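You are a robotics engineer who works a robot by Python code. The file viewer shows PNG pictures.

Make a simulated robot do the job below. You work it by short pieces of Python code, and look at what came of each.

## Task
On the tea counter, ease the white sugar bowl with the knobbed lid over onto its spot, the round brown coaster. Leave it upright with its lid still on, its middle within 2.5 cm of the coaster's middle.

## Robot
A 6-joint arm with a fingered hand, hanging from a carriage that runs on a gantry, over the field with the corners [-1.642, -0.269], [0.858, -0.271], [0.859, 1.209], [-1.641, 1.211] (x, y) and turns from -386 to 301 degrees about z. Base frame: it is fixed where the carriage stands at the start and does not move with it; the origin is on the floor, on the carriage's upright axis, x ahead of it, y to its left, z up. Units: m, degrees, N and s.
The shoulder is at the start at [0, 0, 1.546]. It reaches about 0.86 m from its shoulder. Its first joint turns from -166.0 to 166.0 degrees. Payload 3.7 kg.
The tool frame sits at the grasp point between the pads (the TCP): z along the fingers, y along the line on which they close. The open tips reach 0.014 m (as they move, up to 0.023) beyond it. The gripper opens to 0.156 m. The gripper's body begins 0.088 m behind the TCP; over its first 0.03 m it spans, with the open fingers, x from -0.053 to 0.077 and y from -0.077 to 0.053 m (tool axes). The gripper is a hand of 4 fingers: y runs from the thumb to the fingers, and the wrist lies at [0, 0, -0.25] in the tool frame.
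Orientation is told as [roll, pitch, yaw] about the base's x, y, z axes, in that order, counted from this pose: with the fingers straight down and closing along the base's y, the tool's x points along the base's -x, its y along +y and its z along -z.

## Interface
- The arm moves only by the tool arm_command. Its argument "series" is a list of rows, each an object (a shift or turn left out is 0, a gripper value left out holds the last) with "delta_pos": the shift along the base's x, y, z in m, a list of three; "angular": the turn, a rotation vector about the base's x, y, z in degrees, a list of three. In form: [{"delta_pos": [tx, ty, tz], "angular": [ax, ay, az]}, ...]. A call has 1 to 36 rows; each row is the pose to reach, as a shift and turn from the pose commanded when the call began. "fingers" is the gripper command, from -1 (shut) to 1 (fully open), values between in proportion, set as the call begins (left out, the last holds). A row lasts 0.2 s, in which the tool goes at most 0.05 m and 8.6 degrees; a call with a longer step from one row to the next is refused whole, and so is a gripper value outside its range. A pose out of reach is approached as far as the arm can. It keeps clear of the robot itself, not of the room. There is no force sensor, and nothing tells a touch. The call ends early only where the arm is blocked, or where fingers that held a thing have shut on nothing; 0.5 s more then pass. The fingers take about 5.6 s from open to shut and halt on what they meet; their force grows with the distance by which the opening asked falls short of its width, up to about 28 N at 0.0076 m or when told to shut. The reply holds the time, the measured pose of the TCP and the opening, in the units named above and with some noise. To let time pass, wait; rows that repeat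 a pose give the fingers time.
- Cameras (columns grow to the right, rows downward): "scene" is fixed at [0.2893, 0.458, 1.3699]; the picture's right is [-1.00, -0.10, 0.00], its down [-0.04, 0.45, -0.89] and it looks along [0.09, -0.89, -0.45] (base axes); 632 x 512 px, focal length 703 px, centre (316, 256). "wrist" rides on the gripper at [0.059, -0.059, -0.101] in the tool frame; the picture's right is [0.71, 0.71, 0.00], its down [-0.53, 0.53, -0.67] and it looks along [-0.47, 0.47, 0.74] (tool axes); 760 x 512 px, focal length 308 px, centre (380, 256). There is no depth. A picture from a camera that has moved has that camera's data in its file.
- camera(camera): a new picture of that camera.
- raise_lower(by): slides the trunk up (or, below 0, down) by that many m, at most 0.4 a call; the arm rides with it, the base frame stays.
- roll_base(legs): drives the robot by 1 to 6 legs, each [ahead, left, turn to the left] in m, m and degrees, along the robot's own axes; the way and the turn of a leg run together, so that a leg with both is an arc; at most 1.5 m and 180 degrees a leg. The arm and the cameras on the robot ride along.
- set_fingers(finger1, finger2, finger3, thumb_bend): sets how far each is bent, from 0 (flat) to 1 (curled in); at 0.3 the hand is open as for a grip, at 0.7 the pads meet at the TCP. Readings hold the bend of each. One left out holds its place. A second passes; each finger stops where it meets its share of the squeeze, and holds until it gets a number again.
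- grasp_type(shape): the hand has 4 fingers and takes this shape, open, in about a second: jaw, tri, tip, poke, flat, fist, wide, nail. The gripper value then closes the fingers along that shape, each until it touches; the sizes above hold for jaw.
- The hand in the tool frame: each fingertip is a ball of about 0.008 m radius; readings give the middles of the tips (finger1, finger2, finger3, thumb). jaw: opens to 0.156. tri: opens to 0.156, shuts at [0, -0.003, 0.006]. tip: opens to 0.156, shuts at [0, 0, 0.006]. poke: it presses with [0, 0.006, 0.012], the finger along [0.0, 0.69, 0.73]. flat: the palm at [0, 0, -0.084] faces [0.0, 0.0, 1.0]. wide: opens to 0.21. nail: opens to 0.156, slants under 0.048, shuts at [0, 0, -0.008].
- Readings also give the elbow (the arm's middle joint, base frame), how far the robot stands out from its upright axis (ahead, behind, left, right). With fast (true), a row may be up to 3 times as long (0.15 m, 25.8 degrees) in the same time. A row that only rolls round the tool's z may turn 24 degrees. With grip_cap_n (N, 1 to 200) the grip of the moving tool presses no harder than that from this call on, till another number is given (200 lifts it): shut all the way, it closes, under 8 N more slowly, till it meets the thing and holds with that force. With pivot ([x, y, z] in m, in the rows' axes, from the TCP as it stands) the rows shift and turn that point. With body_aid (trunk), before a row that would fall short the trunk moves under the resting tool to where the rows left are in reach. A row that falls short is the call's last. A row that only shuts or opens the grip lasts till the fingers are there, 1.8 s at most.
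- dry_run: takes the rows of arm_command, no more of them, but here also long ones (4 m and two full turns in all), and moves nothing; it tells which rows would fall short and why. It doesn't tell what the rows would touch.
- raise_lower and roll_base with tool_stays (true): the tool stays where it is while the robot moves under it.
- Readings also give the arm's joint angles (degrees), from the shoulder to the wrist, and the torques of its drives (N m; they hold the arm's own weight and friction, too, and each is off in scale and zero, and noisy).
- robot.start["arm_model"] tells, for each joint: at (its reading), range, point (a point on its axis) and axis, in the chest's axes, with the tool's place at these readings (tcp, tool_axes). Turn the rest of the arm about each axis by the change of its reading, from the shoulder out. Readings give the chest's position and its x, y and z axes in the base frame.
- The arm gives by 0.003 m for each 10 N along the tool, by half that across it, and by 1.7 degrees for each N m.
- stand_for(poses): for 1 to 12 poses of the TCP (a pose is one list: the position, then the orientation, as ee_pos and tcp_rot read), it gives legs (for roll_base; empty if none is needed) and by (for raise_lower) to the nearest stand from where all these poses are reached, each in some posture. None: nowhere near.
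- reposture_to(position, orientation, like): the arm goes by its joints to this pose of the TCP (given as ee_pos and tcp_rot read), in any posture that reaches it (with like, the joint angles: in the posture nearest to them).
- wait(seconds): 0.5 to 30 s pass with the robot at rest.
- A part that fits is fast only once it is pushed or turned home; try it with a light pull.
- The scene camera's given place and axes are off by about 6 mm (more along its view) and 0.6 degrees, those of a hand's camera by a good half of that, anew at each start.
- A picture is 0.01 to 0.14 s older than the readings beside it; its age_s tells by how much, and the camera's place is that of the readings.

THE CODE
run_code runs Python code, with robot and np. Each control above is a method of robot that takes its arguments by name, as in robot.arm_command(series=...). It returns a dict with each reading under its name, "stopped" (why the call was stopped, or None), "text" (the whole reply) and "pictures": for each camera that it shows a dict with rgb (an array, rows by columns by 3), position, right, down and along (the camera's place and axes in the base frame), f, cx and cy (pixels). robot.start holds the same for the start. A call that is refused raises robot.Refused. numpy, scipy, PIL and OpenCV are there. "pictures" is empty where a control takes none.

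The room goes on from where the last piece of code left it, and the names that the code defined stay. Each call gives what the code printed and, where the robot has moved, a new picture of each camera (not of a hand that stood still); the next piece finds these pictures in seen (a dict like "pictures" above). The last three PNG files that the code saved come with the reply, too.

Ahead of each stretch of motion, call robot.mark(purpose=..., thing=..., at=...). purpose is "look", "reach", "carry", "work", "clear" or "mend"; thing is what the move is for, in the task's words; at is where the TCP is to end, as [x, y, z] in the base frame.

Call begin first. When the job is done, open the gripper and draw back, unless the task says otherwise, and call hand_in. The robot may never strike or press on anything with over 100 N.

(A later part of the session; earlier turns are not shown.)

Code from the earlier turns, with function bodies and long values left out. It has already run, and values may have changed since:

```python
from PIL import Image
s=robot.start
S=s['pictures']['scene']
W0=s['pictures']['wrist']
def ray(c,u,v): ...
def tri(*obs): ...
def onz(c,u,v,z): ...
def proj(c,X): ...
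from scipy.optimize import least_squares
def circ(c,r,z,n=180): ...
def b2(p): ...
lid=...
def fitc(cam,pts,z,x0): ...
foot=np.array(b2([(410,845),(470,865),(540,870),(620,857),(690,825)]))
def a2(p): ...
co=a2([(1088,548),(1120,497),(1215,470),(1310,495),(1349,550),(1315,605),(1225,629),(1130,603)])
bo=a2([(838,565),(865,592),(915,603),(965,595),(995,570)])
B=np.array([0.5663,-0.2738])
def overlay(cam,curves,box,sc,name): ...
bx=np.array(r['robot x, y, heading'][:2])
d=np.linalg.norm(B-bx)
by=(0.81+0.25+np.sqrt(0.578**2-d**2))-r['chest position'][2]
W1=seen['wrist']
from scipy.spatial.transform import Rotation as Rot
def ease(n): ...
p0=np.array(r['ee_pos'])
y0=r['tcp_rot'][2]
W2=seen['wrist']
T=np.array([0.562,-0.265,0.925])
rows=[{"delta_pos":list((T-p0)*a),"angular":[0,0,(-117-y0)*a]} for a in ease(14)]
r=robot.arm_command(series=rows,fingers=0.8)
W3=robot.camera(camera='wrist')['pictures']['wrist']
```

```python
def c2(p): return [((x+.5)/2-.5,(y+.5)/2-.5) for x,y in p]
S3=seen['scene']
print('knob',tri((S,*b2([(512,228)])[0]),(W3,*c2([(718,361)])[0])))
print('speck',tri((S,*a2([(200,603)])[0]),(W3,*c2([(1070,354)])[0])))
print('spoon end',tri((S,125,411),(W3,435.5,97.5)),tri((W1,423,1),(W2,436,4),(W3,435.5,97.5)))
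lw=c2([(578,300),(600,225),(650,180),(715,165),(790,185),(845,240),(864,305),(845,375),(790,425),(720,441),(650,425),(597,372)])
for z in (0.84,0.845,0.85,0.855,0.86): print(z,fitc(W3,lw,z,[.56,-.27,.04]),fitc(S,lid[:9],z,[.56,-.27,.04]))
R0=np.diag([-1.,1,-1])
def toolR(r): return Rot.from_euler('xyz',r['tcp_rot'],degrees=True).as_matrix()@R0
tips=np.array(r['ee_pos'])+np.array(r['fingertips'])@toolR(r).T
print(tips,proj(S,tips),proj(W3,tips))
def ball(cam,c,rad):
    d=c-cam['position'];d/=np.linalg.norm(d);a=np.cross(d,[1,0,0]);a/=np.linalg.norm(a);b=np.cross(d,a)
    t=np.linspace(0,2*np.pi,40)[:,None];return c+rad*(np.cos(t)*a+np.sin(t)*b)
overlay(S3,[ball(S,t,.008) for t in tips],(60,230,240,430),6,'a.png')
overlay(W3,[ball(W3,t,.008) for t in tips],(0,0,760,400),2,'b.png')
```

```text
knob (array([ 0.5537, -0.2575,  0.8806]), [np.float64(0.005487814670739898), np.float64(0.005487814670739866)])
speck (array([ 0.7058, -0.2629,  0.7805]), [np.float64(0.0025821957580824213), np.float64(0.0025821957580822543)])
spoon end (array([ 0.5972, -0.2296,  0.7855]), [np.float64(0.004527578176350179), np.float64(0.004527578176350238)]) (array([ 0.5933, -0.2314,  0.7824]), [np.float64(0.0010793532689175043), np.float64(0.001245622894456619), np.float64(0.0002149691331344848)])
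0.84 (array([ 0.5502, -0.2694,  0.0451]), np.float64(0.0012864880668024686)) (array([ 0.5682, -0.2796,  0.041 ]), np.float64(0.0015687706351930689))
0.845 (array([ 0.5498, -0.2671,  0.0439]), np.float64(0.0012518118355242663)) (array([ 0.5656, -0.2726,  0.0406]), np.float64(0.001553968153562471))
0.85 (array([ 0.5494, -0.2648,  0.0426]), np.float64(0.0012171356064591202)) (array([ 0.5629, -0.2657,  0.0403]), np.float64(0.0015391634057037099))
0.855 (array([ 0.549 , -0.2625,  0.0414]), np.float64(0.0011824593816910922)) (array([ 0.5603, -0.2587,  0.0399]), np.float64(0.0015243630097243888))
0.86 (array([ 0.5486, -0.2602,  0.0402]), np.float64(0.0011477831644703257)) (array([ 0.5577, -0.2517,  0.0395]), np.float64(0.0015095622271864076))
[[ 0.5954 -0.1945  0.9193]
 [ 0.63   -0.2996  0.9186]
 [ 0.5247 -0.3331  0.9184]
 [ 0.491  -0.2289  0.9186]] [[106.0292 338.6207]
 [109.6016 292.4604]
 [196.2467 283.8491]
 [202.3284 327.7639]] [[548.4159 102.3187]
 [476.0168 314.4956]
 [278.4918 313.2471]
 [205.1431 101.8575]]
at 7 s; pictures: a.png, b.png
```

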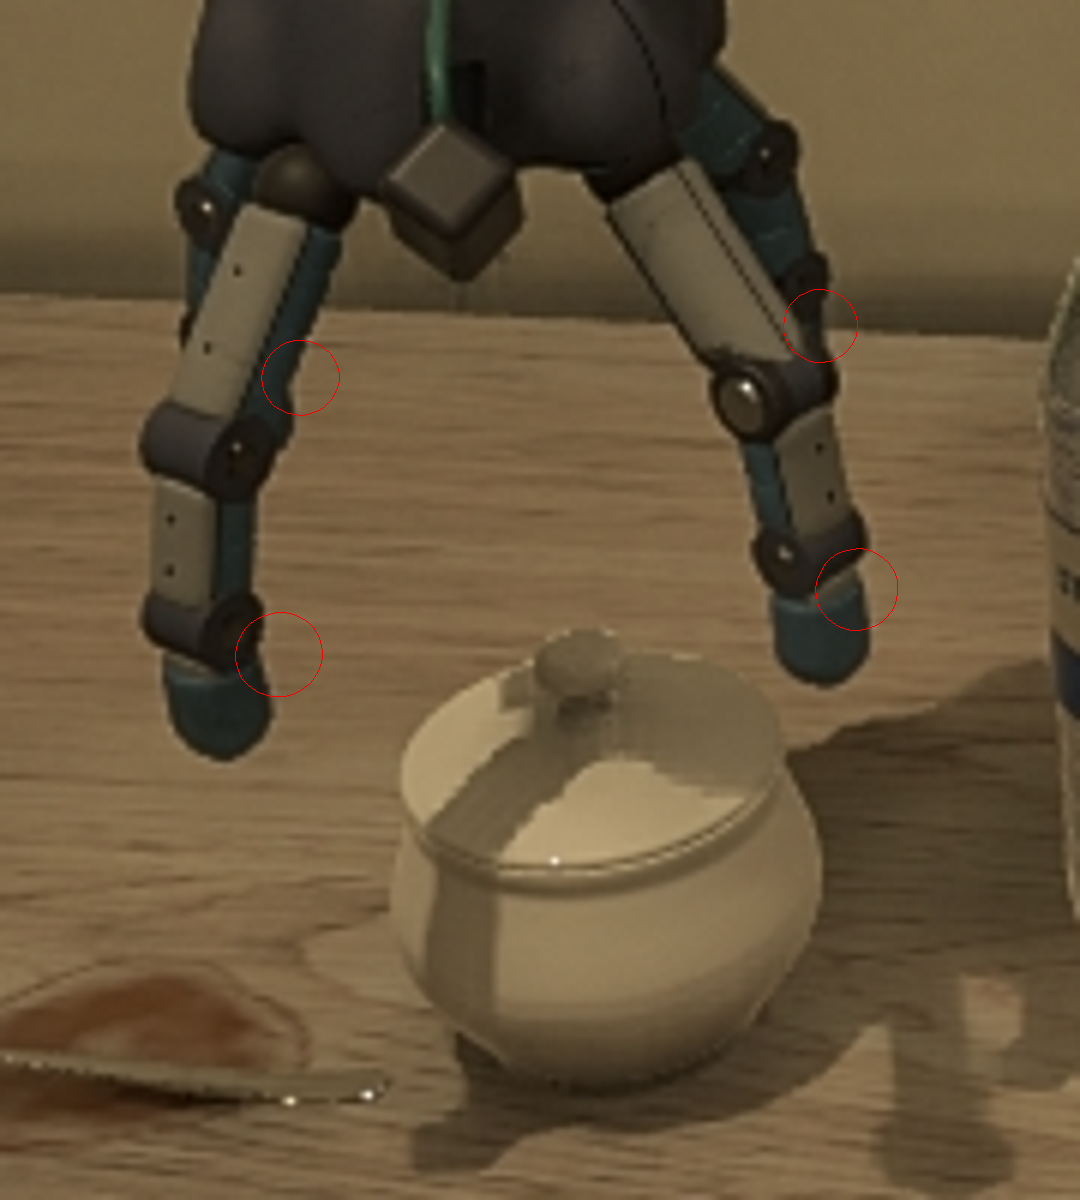

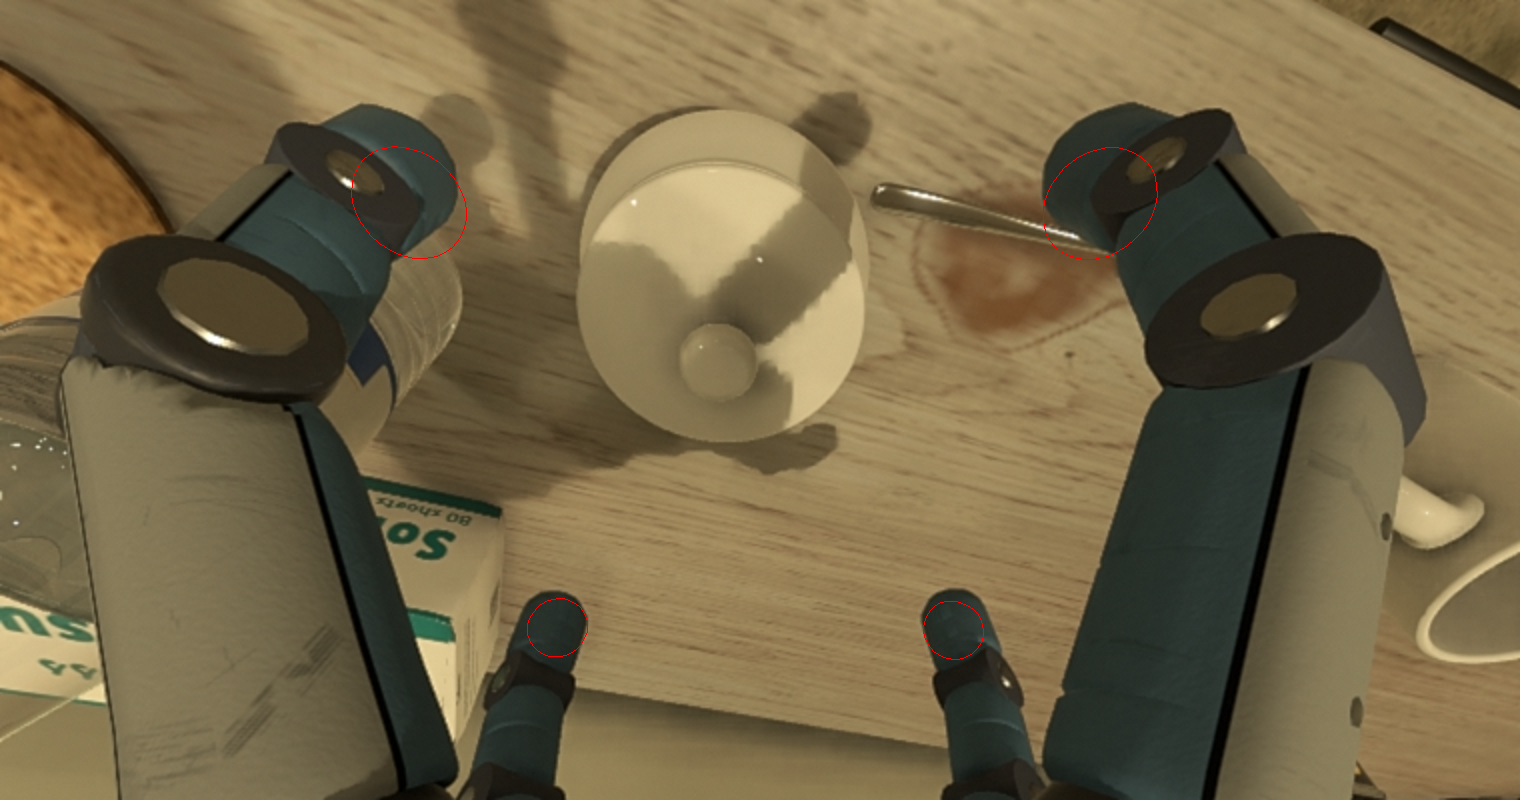

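```python
open_t=np.array(s['fingertips'])
poses=[dict(ee_pos=[0.5057,0.0254,1.1369],tcp_rot=[0,0,0],ft=open_t),dict(ee_pos=[0.6684,-0.265,1.1363],tcp_rot=[0,0,-31.1],ft=open_t),dict(ee_pos=[0.6696,-0.2652,1.0416],tcp_rot=[0,-.1,-31.3],ft=open_t),dict(ee_pos=r['ee_pos'],tcp_rot=r['tcp_rot'],ft=np.array(r['fingertips']))]
fo=[(0,0,184,285),(0,3,108,229),(0,1,7,348),(1,0,79.5,163.5),(1,3,96,130.5),(2,0,92.5,245.5),(2,3,106.5,203.5),(3,0,96.2,348.8),(3,3,196.7,337)]
def adj(c,p):
    M=np.stack([c['right'],c['down'],c['along']],1);M2=M@Rot.from_rotvec(np.radians(p[:3])).as_matrix()
    d=dict(c);d.update(position=c['position']+M@p[3:6],right=M2[:,0],down=M2[:,1],along=M2[:,2]);return d
Ws=[W0,W1,W2,W3]
pts=[[('s',11.3,409.5),(0,109,64.5),(1,405.5,131.5),(2,411,160.5)],
     [('s',125,411),(1,423,1),(2,436,4),(3,435.5,97.5)],
     [('s',*b2([(512,228)])[0]),(3,*c2([(718,361)])[0])],
     [('s',*a2([(200,603)])[0]),(3,*c2([(1070,354)])[0])]]
def res(x):
    Sc=adj(S,x[:6]);Wc=[adj(w,x[6:12]) for w in Ws];o=[]
    o+=list(x[:3]/.6)+list(x[3:6]/[.006,.006,.01])+list(x[6:9]/.35)+list(x[9:12]/.0035)+[x[12]/.003,x[13]/.001]
    def tp(i,k):
        t=poses[i]['ft'][k].copy();t[:2]*=1+x[12]/np.linalg.norm(t[:2]);t[2]+=x[13]
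        return np.array(poses[i]['ee_pos'])+toolR(poses[i])@t
    for i,k,u,v in fo: o+=list((proj(Sc,tp(i,k))[0]-[u,v])/1.5)
    for k,u,v,sg in [(2,277.5,310,2),(1,476,309,2),(0,556,83,6),(3,194,84,6)]: o+=list((proj(Wc[3],tp(3,k))[0]-[u,v])/sg)
    for j,ob in enumerate(pts):
        X=x[14+3*j:17+3*j]
        for c,u,v in ob: o+=list((proj(Sc if c=='s' else Wc[c],X)[0]-[u,v])/1.)
    L=x[26:30]
    for cam,pp in ((Sc,lid[:9]),(Wc[3],lw)):
        P=np.array([onz(cam,u,v,L[2]) for u,v in pp]);o+=list((np.linalg.norm(P[:,:2]-L[:2],axis=1)-L[3])/.0015)
    return np.array(o)
x0=np.r_[np.zeros(14),.74,-.21,.78,.6,-.23,.78,.55,-.26,.87,.7,-.26,.78,.55,-.27,.85,.04]
sol=least_squares(res,x0,x_scale='jac');x=sol.x
print(x[:6],x[6:12],x[12:14]);print(x[14:26].reshape(-1,3),x[26:]);print(sol.fun.round(1))
Sc=adj(S,x[:6]);ZT=x[25]
print('foot',fitc(Sc,foot,ZT,[.56,-.27,.03]),'coaster',fitc(Sc,co,ZT+.005,[.32,-.34,.05]),'bottle',fitc(Sc,bo,ZT,[.44,-.32,.03]))
print('box',onz(Sc,394,343,ZT),onz(Sc,286,338,ZT),'edge',onz(Sc,0,453.5,ZT),onz(Sc,436,482,ZT),'cap',onz(Sc,256,234,ZT+.222))
```

```text
[ 0.2127  0.1836  0.2892  0.0059 -0.0044  0.0015] [ 0.457  -0.0087  0.4167  0.0008  0.0045 -0.    ] [0.0021 0.0004]
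[[ 0.7313 -0.2105  0.8059]
 [ 0.5926 -0.2303  0.797 ]
 [ 0.5501 -0.2592  0.8883]
 [ 0.6941 -0.2593  0.7984]] [ 0.5503 -0.26    0.8655  0.0394]
[ 0.4  0.3  0.5  1.  -0.7  0.1  1.3 -0.   1.2  0.2  1.3 -0.   0.7  0.4
  0.3 -0.2  0.5 -0.1 -0.5  0.1  0.4  0.8 -0.2 -0.1 -0.3  0.6 -0.5  0.
  0.6 -0.8 -0.1 -0.9 -1.  -0.2  0.5  0.2 -1.1  0.3  0.4  0.5 -0.4  0.
 -0.  -0.3 -0.4 -0.4  0.5  0.3 -0.5  0.3  0.1 -1.2  0.2  0.8 -0.1  0.3
 -0.   0.  -0.   0.  -0.  -0.  -0.  -0.  -0.3  0.1  0.4  1.   0.3 -1.
 -1.  -0.2  1.  -0.2 -0.1  0.1  0.   0.  -0.1 -0.1 -0.3 -0.5 -0.2  0.8
  0.3]
foot (array([ 0.5524, -0.2609,  0.0287]), np.float64(0.0001692834867941008)) coaster (array([ 0.3135, -0.3219,  0.0503]), np.float64(0.0007030560272316619)) bottle (array([ 0.4288, -0.3143,  0.0319]), np.float64(0.0007874350129256566))
box [ 0.2509 -0.4137  0.7984] [ 0.4097 -0.4131  0.7984] edge [ 0.7116 -0.1413  0.7984] [ 0.2064 -0.1406  0.7984] cap [ 0.4258 -0.2978  1.0204]
at 7 s; pictures: none, as the robot has not moved
```

```python
B=np.array([0.5505,-0.2603])
G=np.array([*B,0.827])
robot.mark(purpose="reach",thing="white sugar bowl",at=list(G))
p0=np.array(r['ee_pos']);d=G-p0
rows=[{"delta_pos":[d[0]*min(1,a*2.5),d[1]*min(1,a*2.5),d[2]*a]} for a in ease(8)]
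r=robot.arm_command(series=rows,fingers=0.6);print(r['text'])
S4=robot.camera(camera='scene')['pictures']['scene']
Image.fromarray(S4['rgb']).crop((70,260,300,440)).resize((1380,1080),Image.BICUBIC).save('a.png')
```

```text
t: 9.1
ee_pos: [0.5508, -0.2591, 0.8272]
tcp_rot: [-0.1, 0.1, -116.9]
opening: 0.1243
shape: jaw
bend: [0.38, 0.38, 0.38, 0.38]
fingertips: [[0.0705, 0.0002, 0.0058], [-0.0008, 0.0693, 0.0066], [-0.07, -0.0003, 0.0063], [0.0001, -0.0696, 0.0067]]
joint angles: [4.9, 18.9, 0.0, 65.1, -0.8, -84.0, -8.5]
joint torques: [0.37, 12.45, 0.79, 5.33, -0.1, 0.08, -0.08]
elbow: [0.3397, -0.1104, 1.1382]
joints allow a turn about the tool's z of: [180.0, -160.0]
trunk travel left (down, up): [-0.517, 0.162]
robot x, y, heading: [0.2247, -0.0232, -31.4]
stands out: [0.489, 0.094, 0.094, 0.12]
chest position: [0.2239, -0.0227, 1.4505]
chest axes: [[0.8547, -0.5191, 0.0], [0.5191, 0.8547, 0.0], [0.0, 0.0, 1.0]]
at 9 s; pictures: scene, wrist, a.png
```

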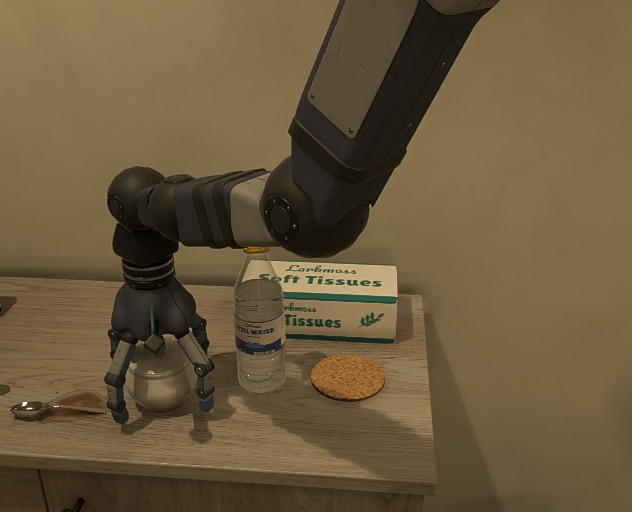

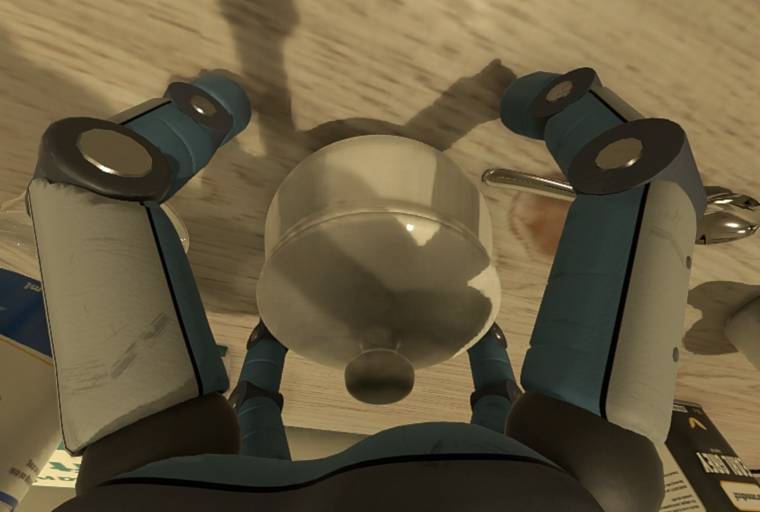

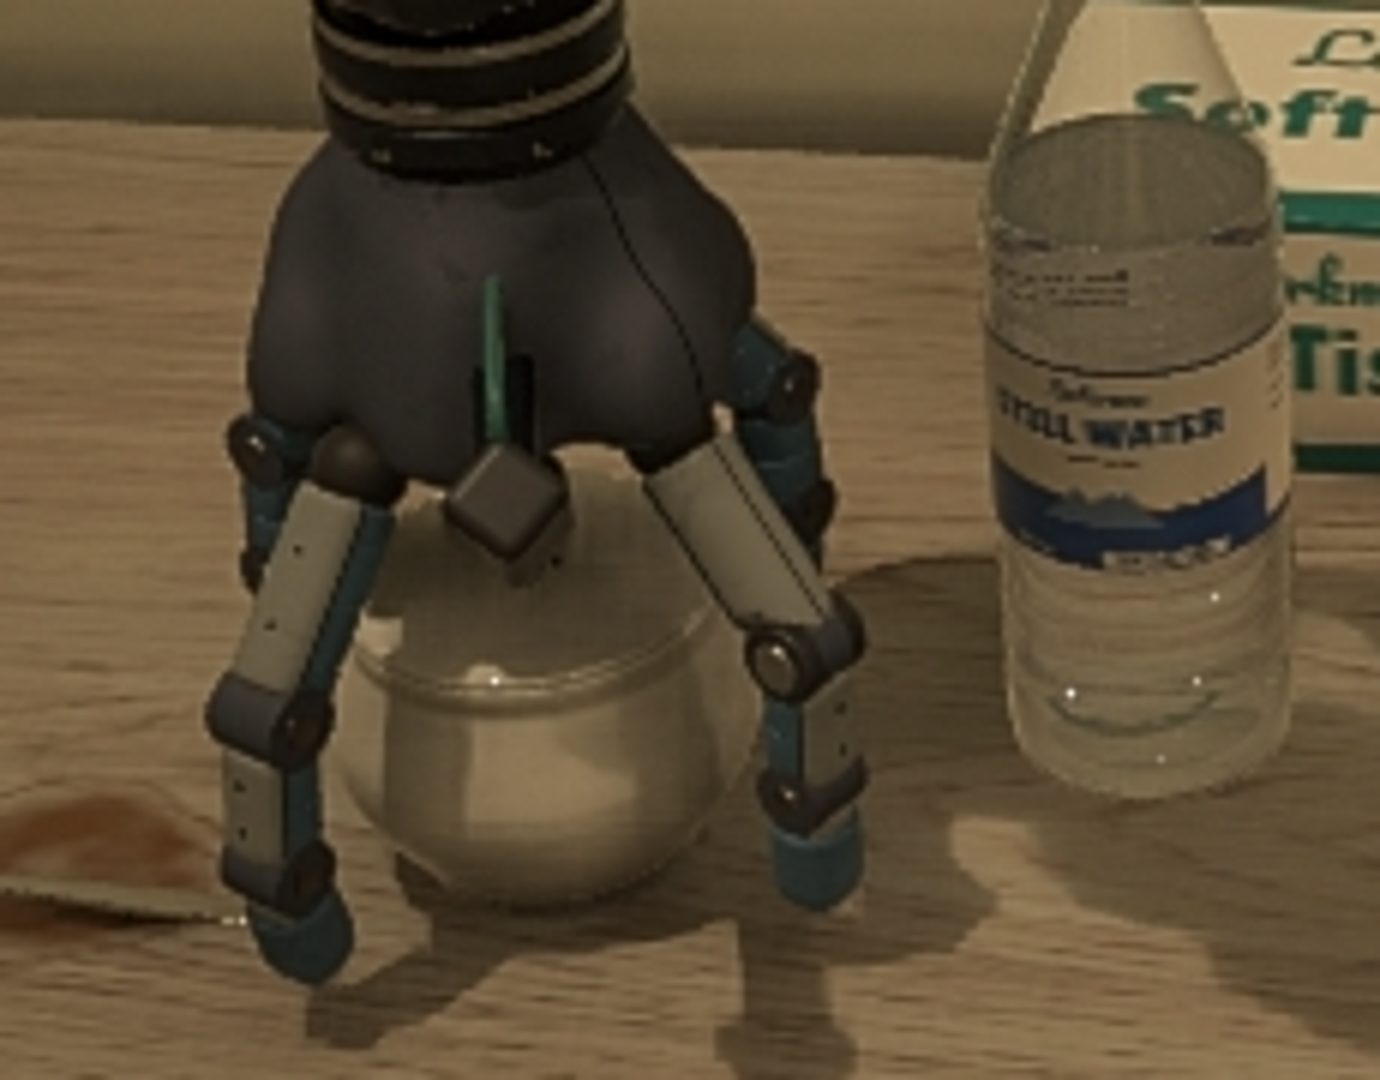

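```python
W4=seen['wrist'];W4c=adj(W4,x[6:12]);W3c=adj(W3,x[6:12])
l4=[(257,292),(270,258),(310,228),(375,212),(440,224),(485,257),(501,295),(490,328),(440,361),(320,364),(272,332)]
for z in (0.855,0.86,0.865,0.87): print(z,fitc(W4c,l4,z,[.55,-.26,.04]),fitc(W3c,lw,z,[.55,-.26,.04]))
print('knob',tri((W4c,379.5,376),(W3c,*c2([(718,361)])[0])))
print('spoon',tri((W4c,482,177),(W3c,435.5,97.5)))
```

```text
0.855 (array([ 0.5565, -0.2769,  0.047 ]), np.float64(0.0007139913013526761)) (array([ 0.5509, -0.2649,  0.0419]), np.float64(0.0011123177863946454))
0.86 (array([ 0.5546, -0.2708,  0.0439]), np.float64(0.000667459538853124)) (array([ 0.5505, -0.2626,  0.0407]), np.float64(0.001080265158302278))
0.865 (array([ 0.5527, -0.2647,  0.0409]), np.float64(0.0006209240585768744)) (array([ 0.5501, -0.2604,  0.0395]), np.float64(0.0010482124496016335))
0.87 (array([ 0.5507, -0.2586,  0.0378]), np.float64(0.000574389430185368)) (array([ 0.5497, -0.2581,  0.0383]), np.float64(0.0010161598162391136))
knob (array([ 0.5501, -0.2573,  0.8917]), [np.float64(0.00034005095829684346), np.float64(0.00034005095829670604)])
spoon (array([ 0.5891, -0.2287,  0.8092]), [np.float64(0.0010559874563410368), np.float64(0.0010559874563409635)])
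at 9 s; pictures: none, as the robot has not moved
```

```python
r=robot.arm_command(series=[{"delta_pos":[0,0,0]}],fingers=-1,grip_cap_n=15);print(r['text'])
```

```text
t: 12.0
ee_pos: [0.5492, -0.2599, 0.8267]
tcp_rot: [-0.1, 0.1, -116.9]
opening: 0.0658
shape: jaw
bend: [0.56, 0.56, 0.57, 0.53]
fingertips: [[0.0361, 0.0003, 0.0043], [-0.0004, 0.0375, 0.003], [-0.0344, -0.0008, 0.0038], [0.0008, -0.0354, 0.0038]]
joint angles: [5.0, 18.8, 0.0, 65.0, -0.9, -83.8, -8.5]
joint torques: [-0.12, 14.22, 0.94, 5.86, 0.05, 0.02, -0.04]
elbow: [0.3389, -0.1062, 1.1426]
joints allow a turn about the tool's z of: [180.0, -160.0]
trunk travel left (down, up): [-0.517, 0.162]
robot x, y, heading: [0.2247, -0.0232, -31.4]
stands out: [0.479, 0.094, 0.094, 0.11]
chest position: [0.2238, -0.0227, 1.4505]
chest axes: [[0.8547, -0.5191, -0.0001], [0.5191, 0.8547, 0.0], [0.0001, 0.0, 1.0]]
at 12 s; pictures: scene, wrist
```

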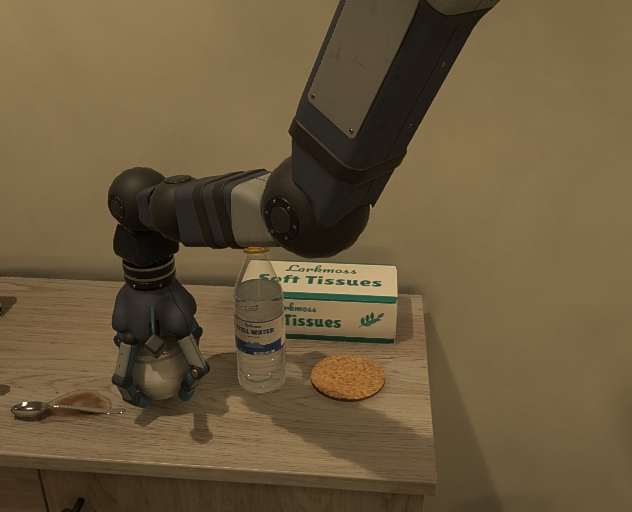

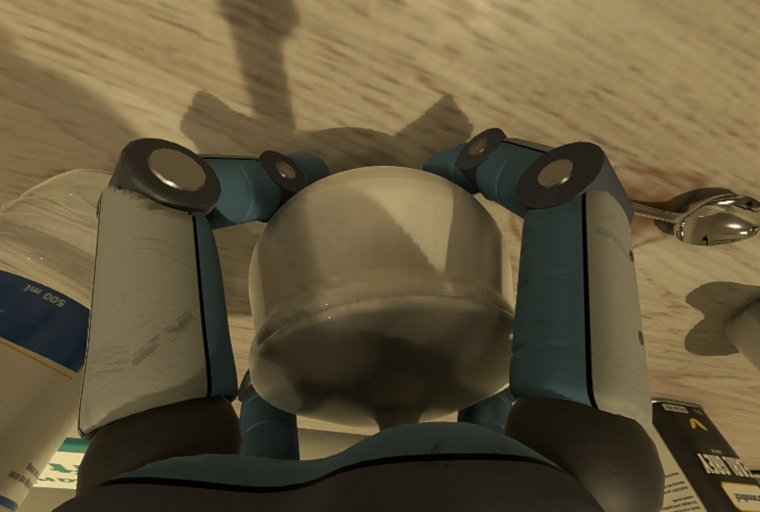

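```python
S5=robot.camera(camera='scene')['pictures']['scene'];q=robot.camera(camera='wrist');W5=q['pictures']['wrist'];print(q.get('opening'),q.get('fingertips'))
Image.fromarray(np.clip(S5['rgb']*1.5,0,255).astype('uint8')).crop((95,310,230,430)).resize((1215,1080),Image.BICUBIC).save('a.png')
Image.fromarray(np.clip(W5['rgb']*1.7,0,255).astype('uint8')).crop((200,120,560,460)).resize((1080,1020),Image.BICUBIC).save('b.png')
```

```text
None None
at 12 s; pictures: a.png, b.png
```

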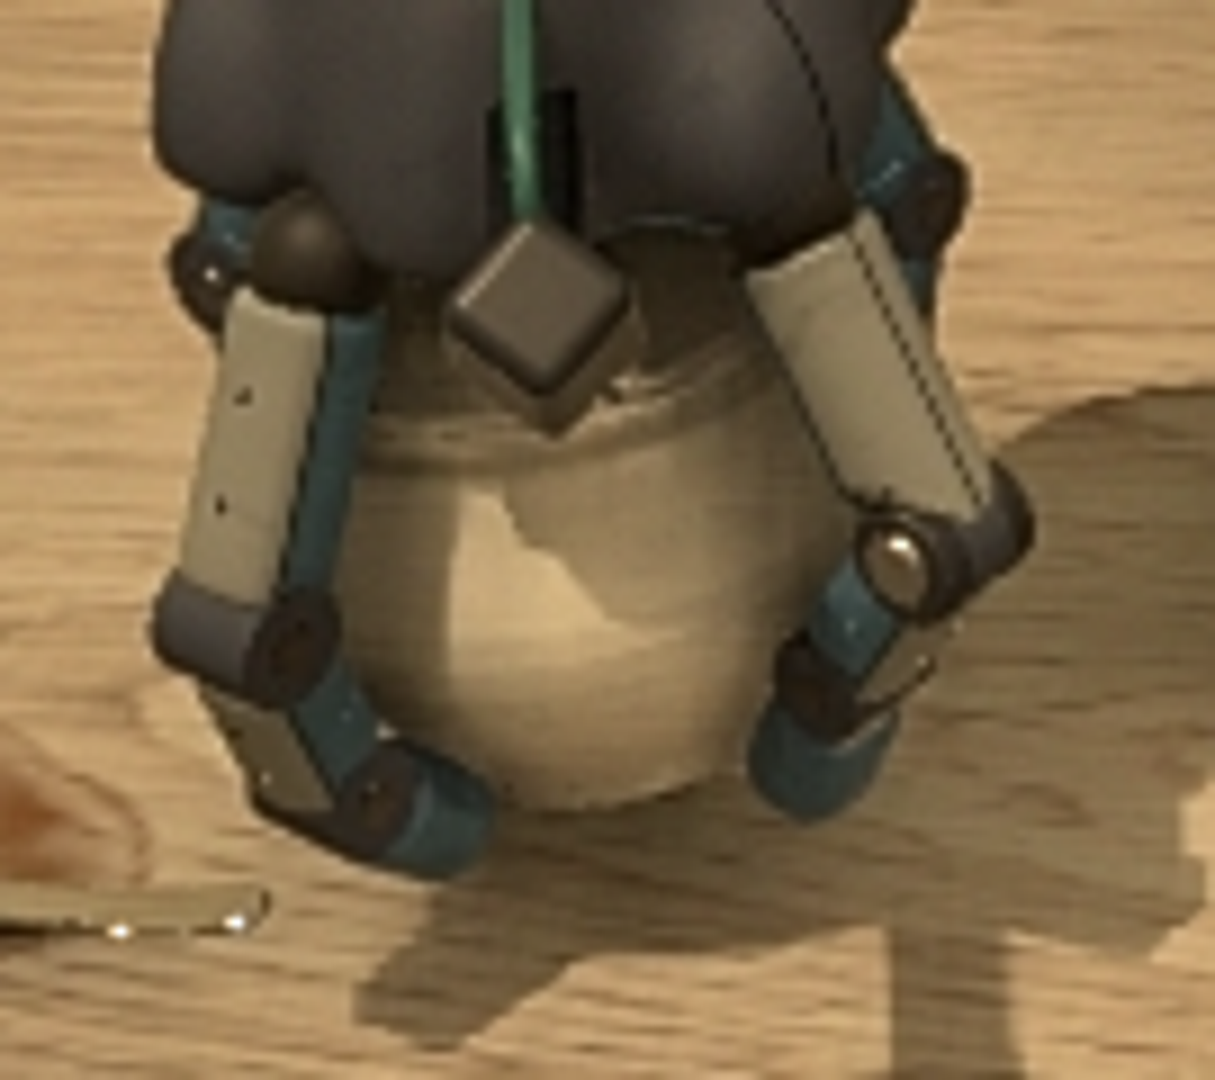

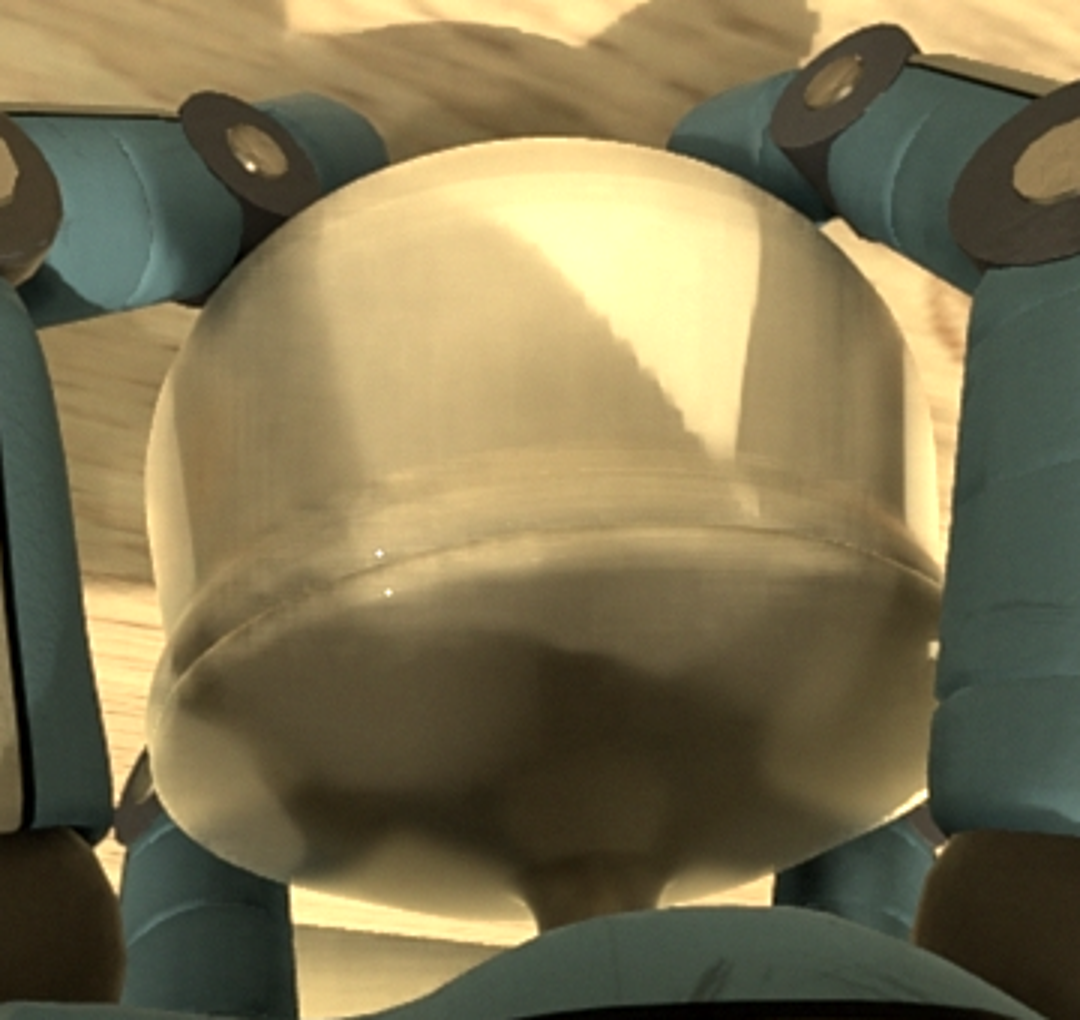

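```python
W5c=adj(W5,x[6:12])
l5=[(200+(u+.5)/3-.5,120+(v+.5)/3-.5) for u,v in [(152,750),(185,672),(260,617),(380,568),(500,538),(640,526),(760,529),(860,550),(930,583),(925,795),(850,840),(775,872),(700,897),(500,918),(400,910),(290,882),(200,845),(162,800)]]
ft5=[(95+(u+.5)/9-.5,310+(v+.5)/9-.5) for u,v in [(500,808),(560,812),(630,803),(690,785),(730,762)]]
ls5=[(95+(u+.5)/9-.5,310+(v+.5)/9-.5) for u,v in [(370,425),(430,432),(500,430),(620,408),(690,380),(745,345)]]
def pl(cam,pp,c,n,rad):
    o=[]
    for u,v in pp:
        p,d=ray(cam,u,v);X=p+d*((c-p)@n)/(d@n);o.append(np.linalg.norm(X-c)-rad)
    return np.array(o)
def nn(p): n=np.array([p[3],p[4],1]);return n/np.linalg.norm(n)
for rad in (0.0385,0.039,0.0395):
    f=least_squares(lambda p:pl(W5c,l5,p[:3],nn(p),rad),[.55,-.26,.885,0,0],x_scale='jac');print(rad,f.x,np.abs(f.fun).max(),'foot',f.x[:3]-0.066*nn(f.x))
f4=least_squares(lambda p:pl(W4c,l4,p[:3],nn(p),.039),[.55,-.26,.87,0,0],x_scale='jac');print('before',f4.x)
f=least_squares(lambda p:np.r_[pl(W5c,l5,p[:3],nn(p),.039),.5*pl(Sc,ft5,p[:3]-.066*nn(p),nn(p),.0287),.5*pl(Sc,ls5,p[:3],nn(p),.039)],[.55,-.26,.885,0,0],x_scale='jac')
print(f.x,f.fun.round(4),'foot',f.x[:3]-0.066*nn(f.x))
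```

```text
0.0385 [ 0.5552 -0.2629  0.8878  0.079  -0.023 ] 0.0010291101710956999 foot [ 0.55   -0.2614  0.822 ]
0.039 [ 0.5555 -0.264   0.8872  0.079  -0.023 ] 0.001042475236407707 foot [ 0.5503 -0.2624  0.8215]
0.0395 [ 0.5559 -0.265   0.8867  0.079  -0.023 ] 0.0010558403168007963 foot [ 0.5507 -0.2635  0.8209]
before [ 0.5516 -0.2611  0.8678  0.0022  0.0081]
[ 0.5549 -0.2625  0.8873  0.0733 -0.0172] [-0.0004 -0.0008 -0.0015 -0.0022 -0.0022 -0.0022 -0.0015 -0.001  -0.0007
 -0.     -0.0003  0.      0.0014  0.0009  0.0003 -0.0005  0.0008  0.0002
  0.0035  0.0039  0.004   0.0039  0.0033  0.0009  0.0013  0.0016  0.0022
  0.0021  0.0017] foot [ 0.5501 -0.2614  0.8215]
at 12 s; pictures: none, as the robot has not moved
```

```python
C=np.array([0.3125,-0.3215]);BO=np.array([0.428,-0.313])
print([np.linalg.norm(onz(W3c,u,v,0.803)[:2]-C).round(4) for u,v in c2([(0,63),(60,101),(120,161),(168,232)])])
print([np.linalg.norm(onz(W3c,u,v,0.808)[:2]-BO).round(4) for u,v in c2([(440,237),(462,290),(455,325)])])
p0=np.array(r['ee_pos']);y0=r['tcp_rot'][2]
v0=p0[:2]-BO;v1=C-BO
a0=np.arctan2(v0[1],v0[0]);a1=np.arctan2(v1[1],v1[0])%(2*np.pi)
sm=lambda t:(lambda u:3*u*u-2*u**3)(np.clip(t,0,1))
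N=26;rows=[]
for i in range(1,N+1):
    t=i/N;a=0.25*t+0.75*sm(t)
    R=np.linalg.norm(v0)+(0.135-np.linalg.norm(v0))*sm(a/.2)+(np.linalg.norm(v1)-0.135)*sm((a-.68)/.32)
    ph=a0+(a1-a0)*a
    P=np.array([*(BO+R*np.array([np.cos(ph),np.sin(ph)])),p0[2]+0.033*sm(t/.2)-0.008*sm((t-.8)/.2)])
    rows.append({"delta_pos":list(P-p0),"angular":[0,0,(-131-y0)*a]})
print(np.array([q['delta_pos'] for q in rows])+p0)
print(robot.dry_run(series=rows)['text'])
```

```text
[np.float64(0.0503), np.float64(0.0518), np.float64(0.0515), np.float64(0.0523)]
[np.float64(0.0392), np.float64(0.0363), np.float64(0.0322)]
[[ 0.5472 -0.2556  0.8299]
 [ 0.5441 -0.2492  0.8376]
 [ 0.5398 -0.2412  0.847 ]
 [ 0.5338 -0.2318  0.8552]
 [ 0.526  -0.2215  0.8596]
 [ 0.516  -0.211   0.8597]
 [ 0.5036 -0.2011  0.8597]
 [ 0.4889 -0.1925  0.8597]
 [ 0.4723 -0.1855  0.8597]
 [ 0.4541 -0.1806  0.8597]
 [ 0.4349 -0.1782  0.8597]
 [ 0.4152 -0.1786  0.8597]
 [ 0.3955 -0.182   0.8597]
 [ 0.3765 -0.1882  0.8597]
 [ 0.3589 -0.197   0.8597]
 [ 0.343  -0.2081  0.8597]
 [ 0.3295 -0.2212  0.8597]
 [ 0.32   -0.2364  0.8597]
 [ 0.3142 -0.2523  0.8597]
 [ 0.3113 -0.2674  0.8597]
 [ 0.3103 -0.2811  0.8597]
 [ 0.3104 -0.293   0.8586]
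 [ 0.311  -0.3031  0.8566]
 [ 0.3117 -0.3112  0.8543]
 [ 0.3122 -0.3173  0.8525]
 [ 0.3125 -0.3215  0.8517]]
every row is in reach
fingertips at the last pose, as now bent (base frame): [[0.338, -0.295, 0.849], [0.343, -0.346, 0.849], [0.291, -0.348, 0.849], [0.288, -0.298, 0.849]]
at 12 s; pictures: scene, wrist
```

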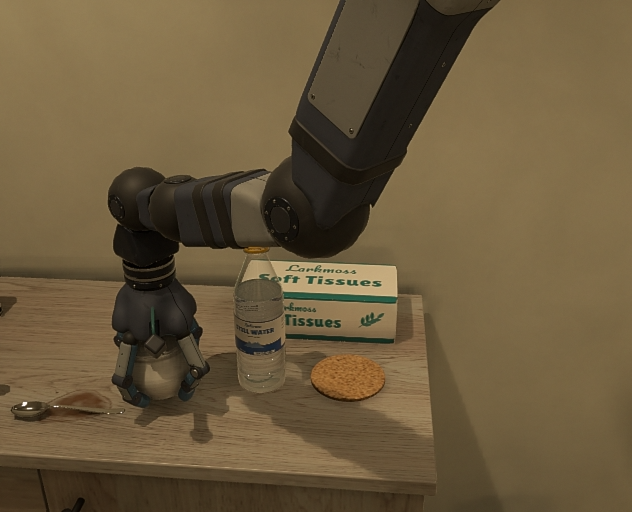

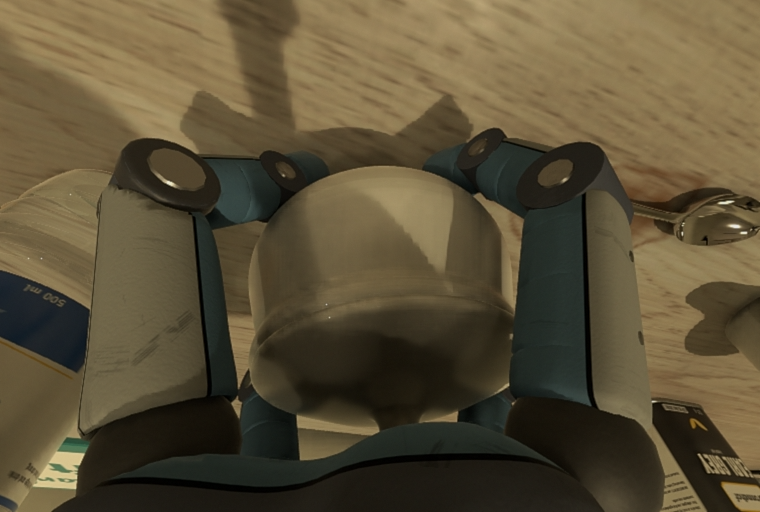

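```python
robot.mark(purpose="carry",thing="white sugar bowl",at=[0.3125,-0.3215,0.822])
r=robot.arm_command(series=rows);print(r['text'])
S6=robot.camera(camera='scene')['pictures']['scene']
Image.fromarray(np.clip(S6['rgb']*1.4,0,255).astype('uint8')).crop((220,260,440,430)).resize((1320,1020),Image.BICUBIC).save('a.png')
```

```text
t: 17.6
ee_pos: [0.3131, -0.3219, 0.8531]
tcp_rot: [0.0, 0.3, -131.1]
opening: 0.0639
shape: jaw
bend: [0.56, 0.56, 0.57, 0.54]
fingertips: [[0.036, -0.0015, 0.004], [-0.0004, 0.0375, 0.003], [-0.0344, -0.0008, 0.0038], [0.0008, -0.0354, 0.0038]]
joint angles: [41.7, 1.7, 0.0, 93.9, 1.4, -95.7, -33.3]
joint torques: [0.18, 8.53, 0.78, 6.43, -0.15, 0.01, 0.02]
elbow: [0.2374, -0.0649, 1.1164]
joints allow a turn about the tool's z of: [210.0, -140.0]
trunk travel left (down, up): [-0.517, 0.162]
robot x, y, heading: [0.2247, -0.0232, -31.4]
stands out: [0.309, 0.094, 0.094, 0.284]
chest position: [0.2239, -0.0227, 1.4505]
chest axes: [[0.8547, -0.5191, 0.0], [0.5191, 0.8547, 0.0], [0.0, 0.0, 1.0]]
at 18 s; pictures: scene, wrist, a.png
```

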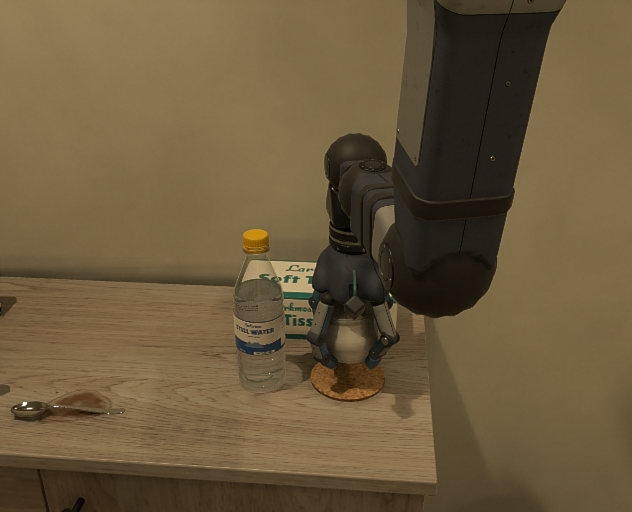

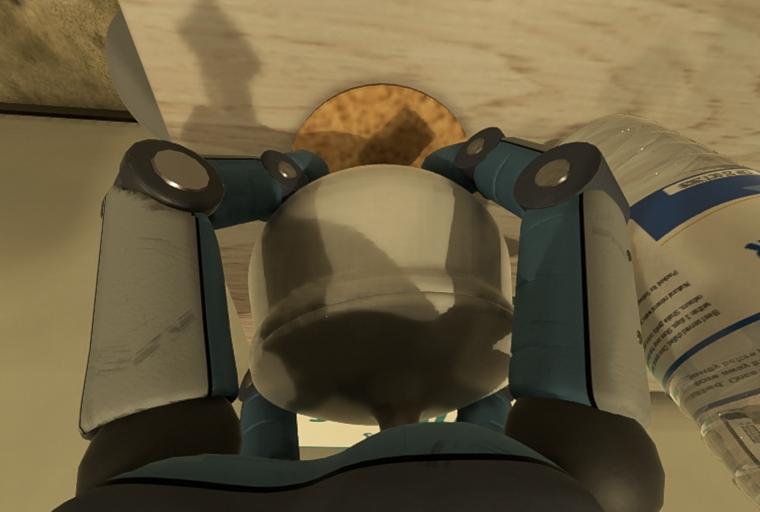

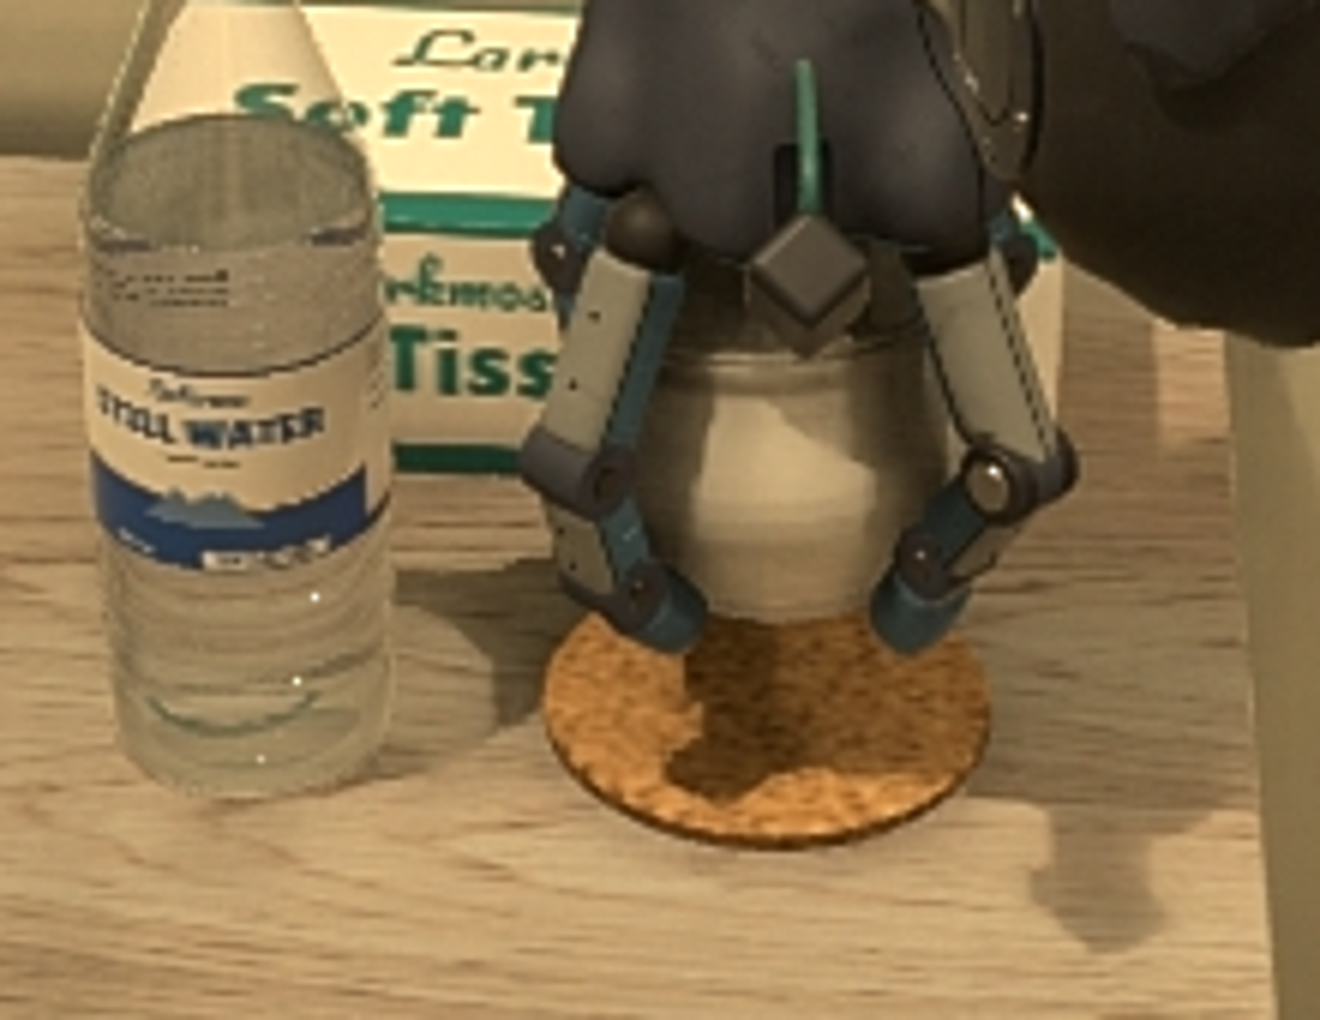

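```python
W6=seen['wrist'];W6c=adj(W6,x[6:12])
import cv2
hsv=cv2.cvtColor(cv2.GaussianBlur(W6['rgb'],(3,3),0),cv2.COLOR_RGB2HSV)
cp=[]
for u in range(300,466,8):
    col=hsv[70:150,u,1];k=np.argmax(col>160)
    if k>0: cp.append((u,70+k))
print(cp)
for z in (0.798,0.802,0.806,0.81): print(z,fitc(W6c,cp,z,[.31,-.32,.05]),fitc(Sc,co,z,[.31,-.32,.05]))
```

```text
[(300, np.int64(132)), (308, np.int64(120)), (316, np.int64(109)), (324, np.int64(110)), (332, np.int64(97)), (340, np.int64(93)), (348, np.int64(90)), (356, np.int64(87)), (364, np.int64(85)), (372, np.int64(84)), (380, np.int64(84)), (388, np.int64(84)), (396, np.int64(85)), (404, np.int64(87)), (412, np.int64(89)), (420, np.int64(92)), (428, np.int64(96)), (436, np.int64(101)), (444, np.int64(109)), (452, np.int64(115)), (460, np.int64(127))]
0.798 (array([ 0.317 , -0.3249,  0.049 ]), np.float64(0.0020848504853205746)) (array([ 0.3138, -0.3293,  0.0507]), np.float64(0.000709741396162103))
0.802 (array([ 0.3168, -0.3228,  0.0478]), np.float64(0.002031972807717268)) (array([ 0.3136, -0.3239,  0.0504]), np.float64(0.0007048054401293455))
0.806 (array([ 0.3166, -0.3207,  0.0465]), np.float64(0.001979096600302682)) (array([ 0.3134, -0.3184,  0.05  ]), np.float64(0.000699869841671065))
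0.81 (array([ 0.3164, -0.3186,  0.0453]), np.float64(0.0019262174086074335)) (array([ 0.3132, -0.313 ,  0.0497]), np.float64(0.0006949338926319493))
at 18 s; pictures: none, as the robot has not moved
```

```python
p0=np.array([0.3125,-0.3215,0.8522]);d=np.array([0.3135,-0.3225,0.820])-p0
r=robot.arm_command(series=[{"delta_pos":list(d*a)} for a in ease(6)]);print(r['ee_pos'],r['stopped'],r['opening'],r['joint torques'])
r=robot.arm_command(series=[{"delta_pos":[0,0,0]}],fingers=0.55);print(r['text'])
S7=robot.camera(camera='scene')['pictures']['scene']
Image.fromarray(np.clip(S7['rgb']*1.4,0,255).astype('uint8')).crop((220,260,440,430)).resize((1320,1020),Image.BICUBIC).save('a.png')
```

```text
[0.3158, -0.3226, 0.821] None 0.0639 [0.37, 8.83, 0.89, 6.28, -0.11, 0.1, -0.01]
t: 21.4
ee_pos: [0.3158, -0.3226, 0.8209]
tcp_rot: [-0.1, 0.2, -131.1]
opening: 0.1165
shape: jaw
bend: [0.39, 0.39, 0.39, 0.41]
fingertips: [[0.0683, 0.0005, 0.0056], [0.0001, 0.0673, 0.0065], [-0.068, -0.0001, 0.0067], [0.0006, -0.0676, 0.0067]]
joint angles: [41.7, 2.4, 0.0, 86.1, -0.4, -88.6, -31.5]
joint torques: [-0.07, 8.39, 0.83, 5.55, -0.06, 0.06, 0.0]
elbow: [0.2359, -0.0707, 1.1148]
joints allow a turn about the tool's z of: [220.0, -150.0]
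trunk travel left (down, up): [-0.517, 0.162]
robot x, y, heading: [0.2247, -0.0232, -31.4]
stands out: [0.322, 0.094, 0.094, 0.295]
chest position: [0.2239, -0.0227, 1.4505]
chest axes: [[0.8547, -0.5191, 0.0], [0.5191, 0.8547, 0.0], [0.0, 0.0, 1.0]]
at 21 s; pictures: scene, wrist, a.png
```

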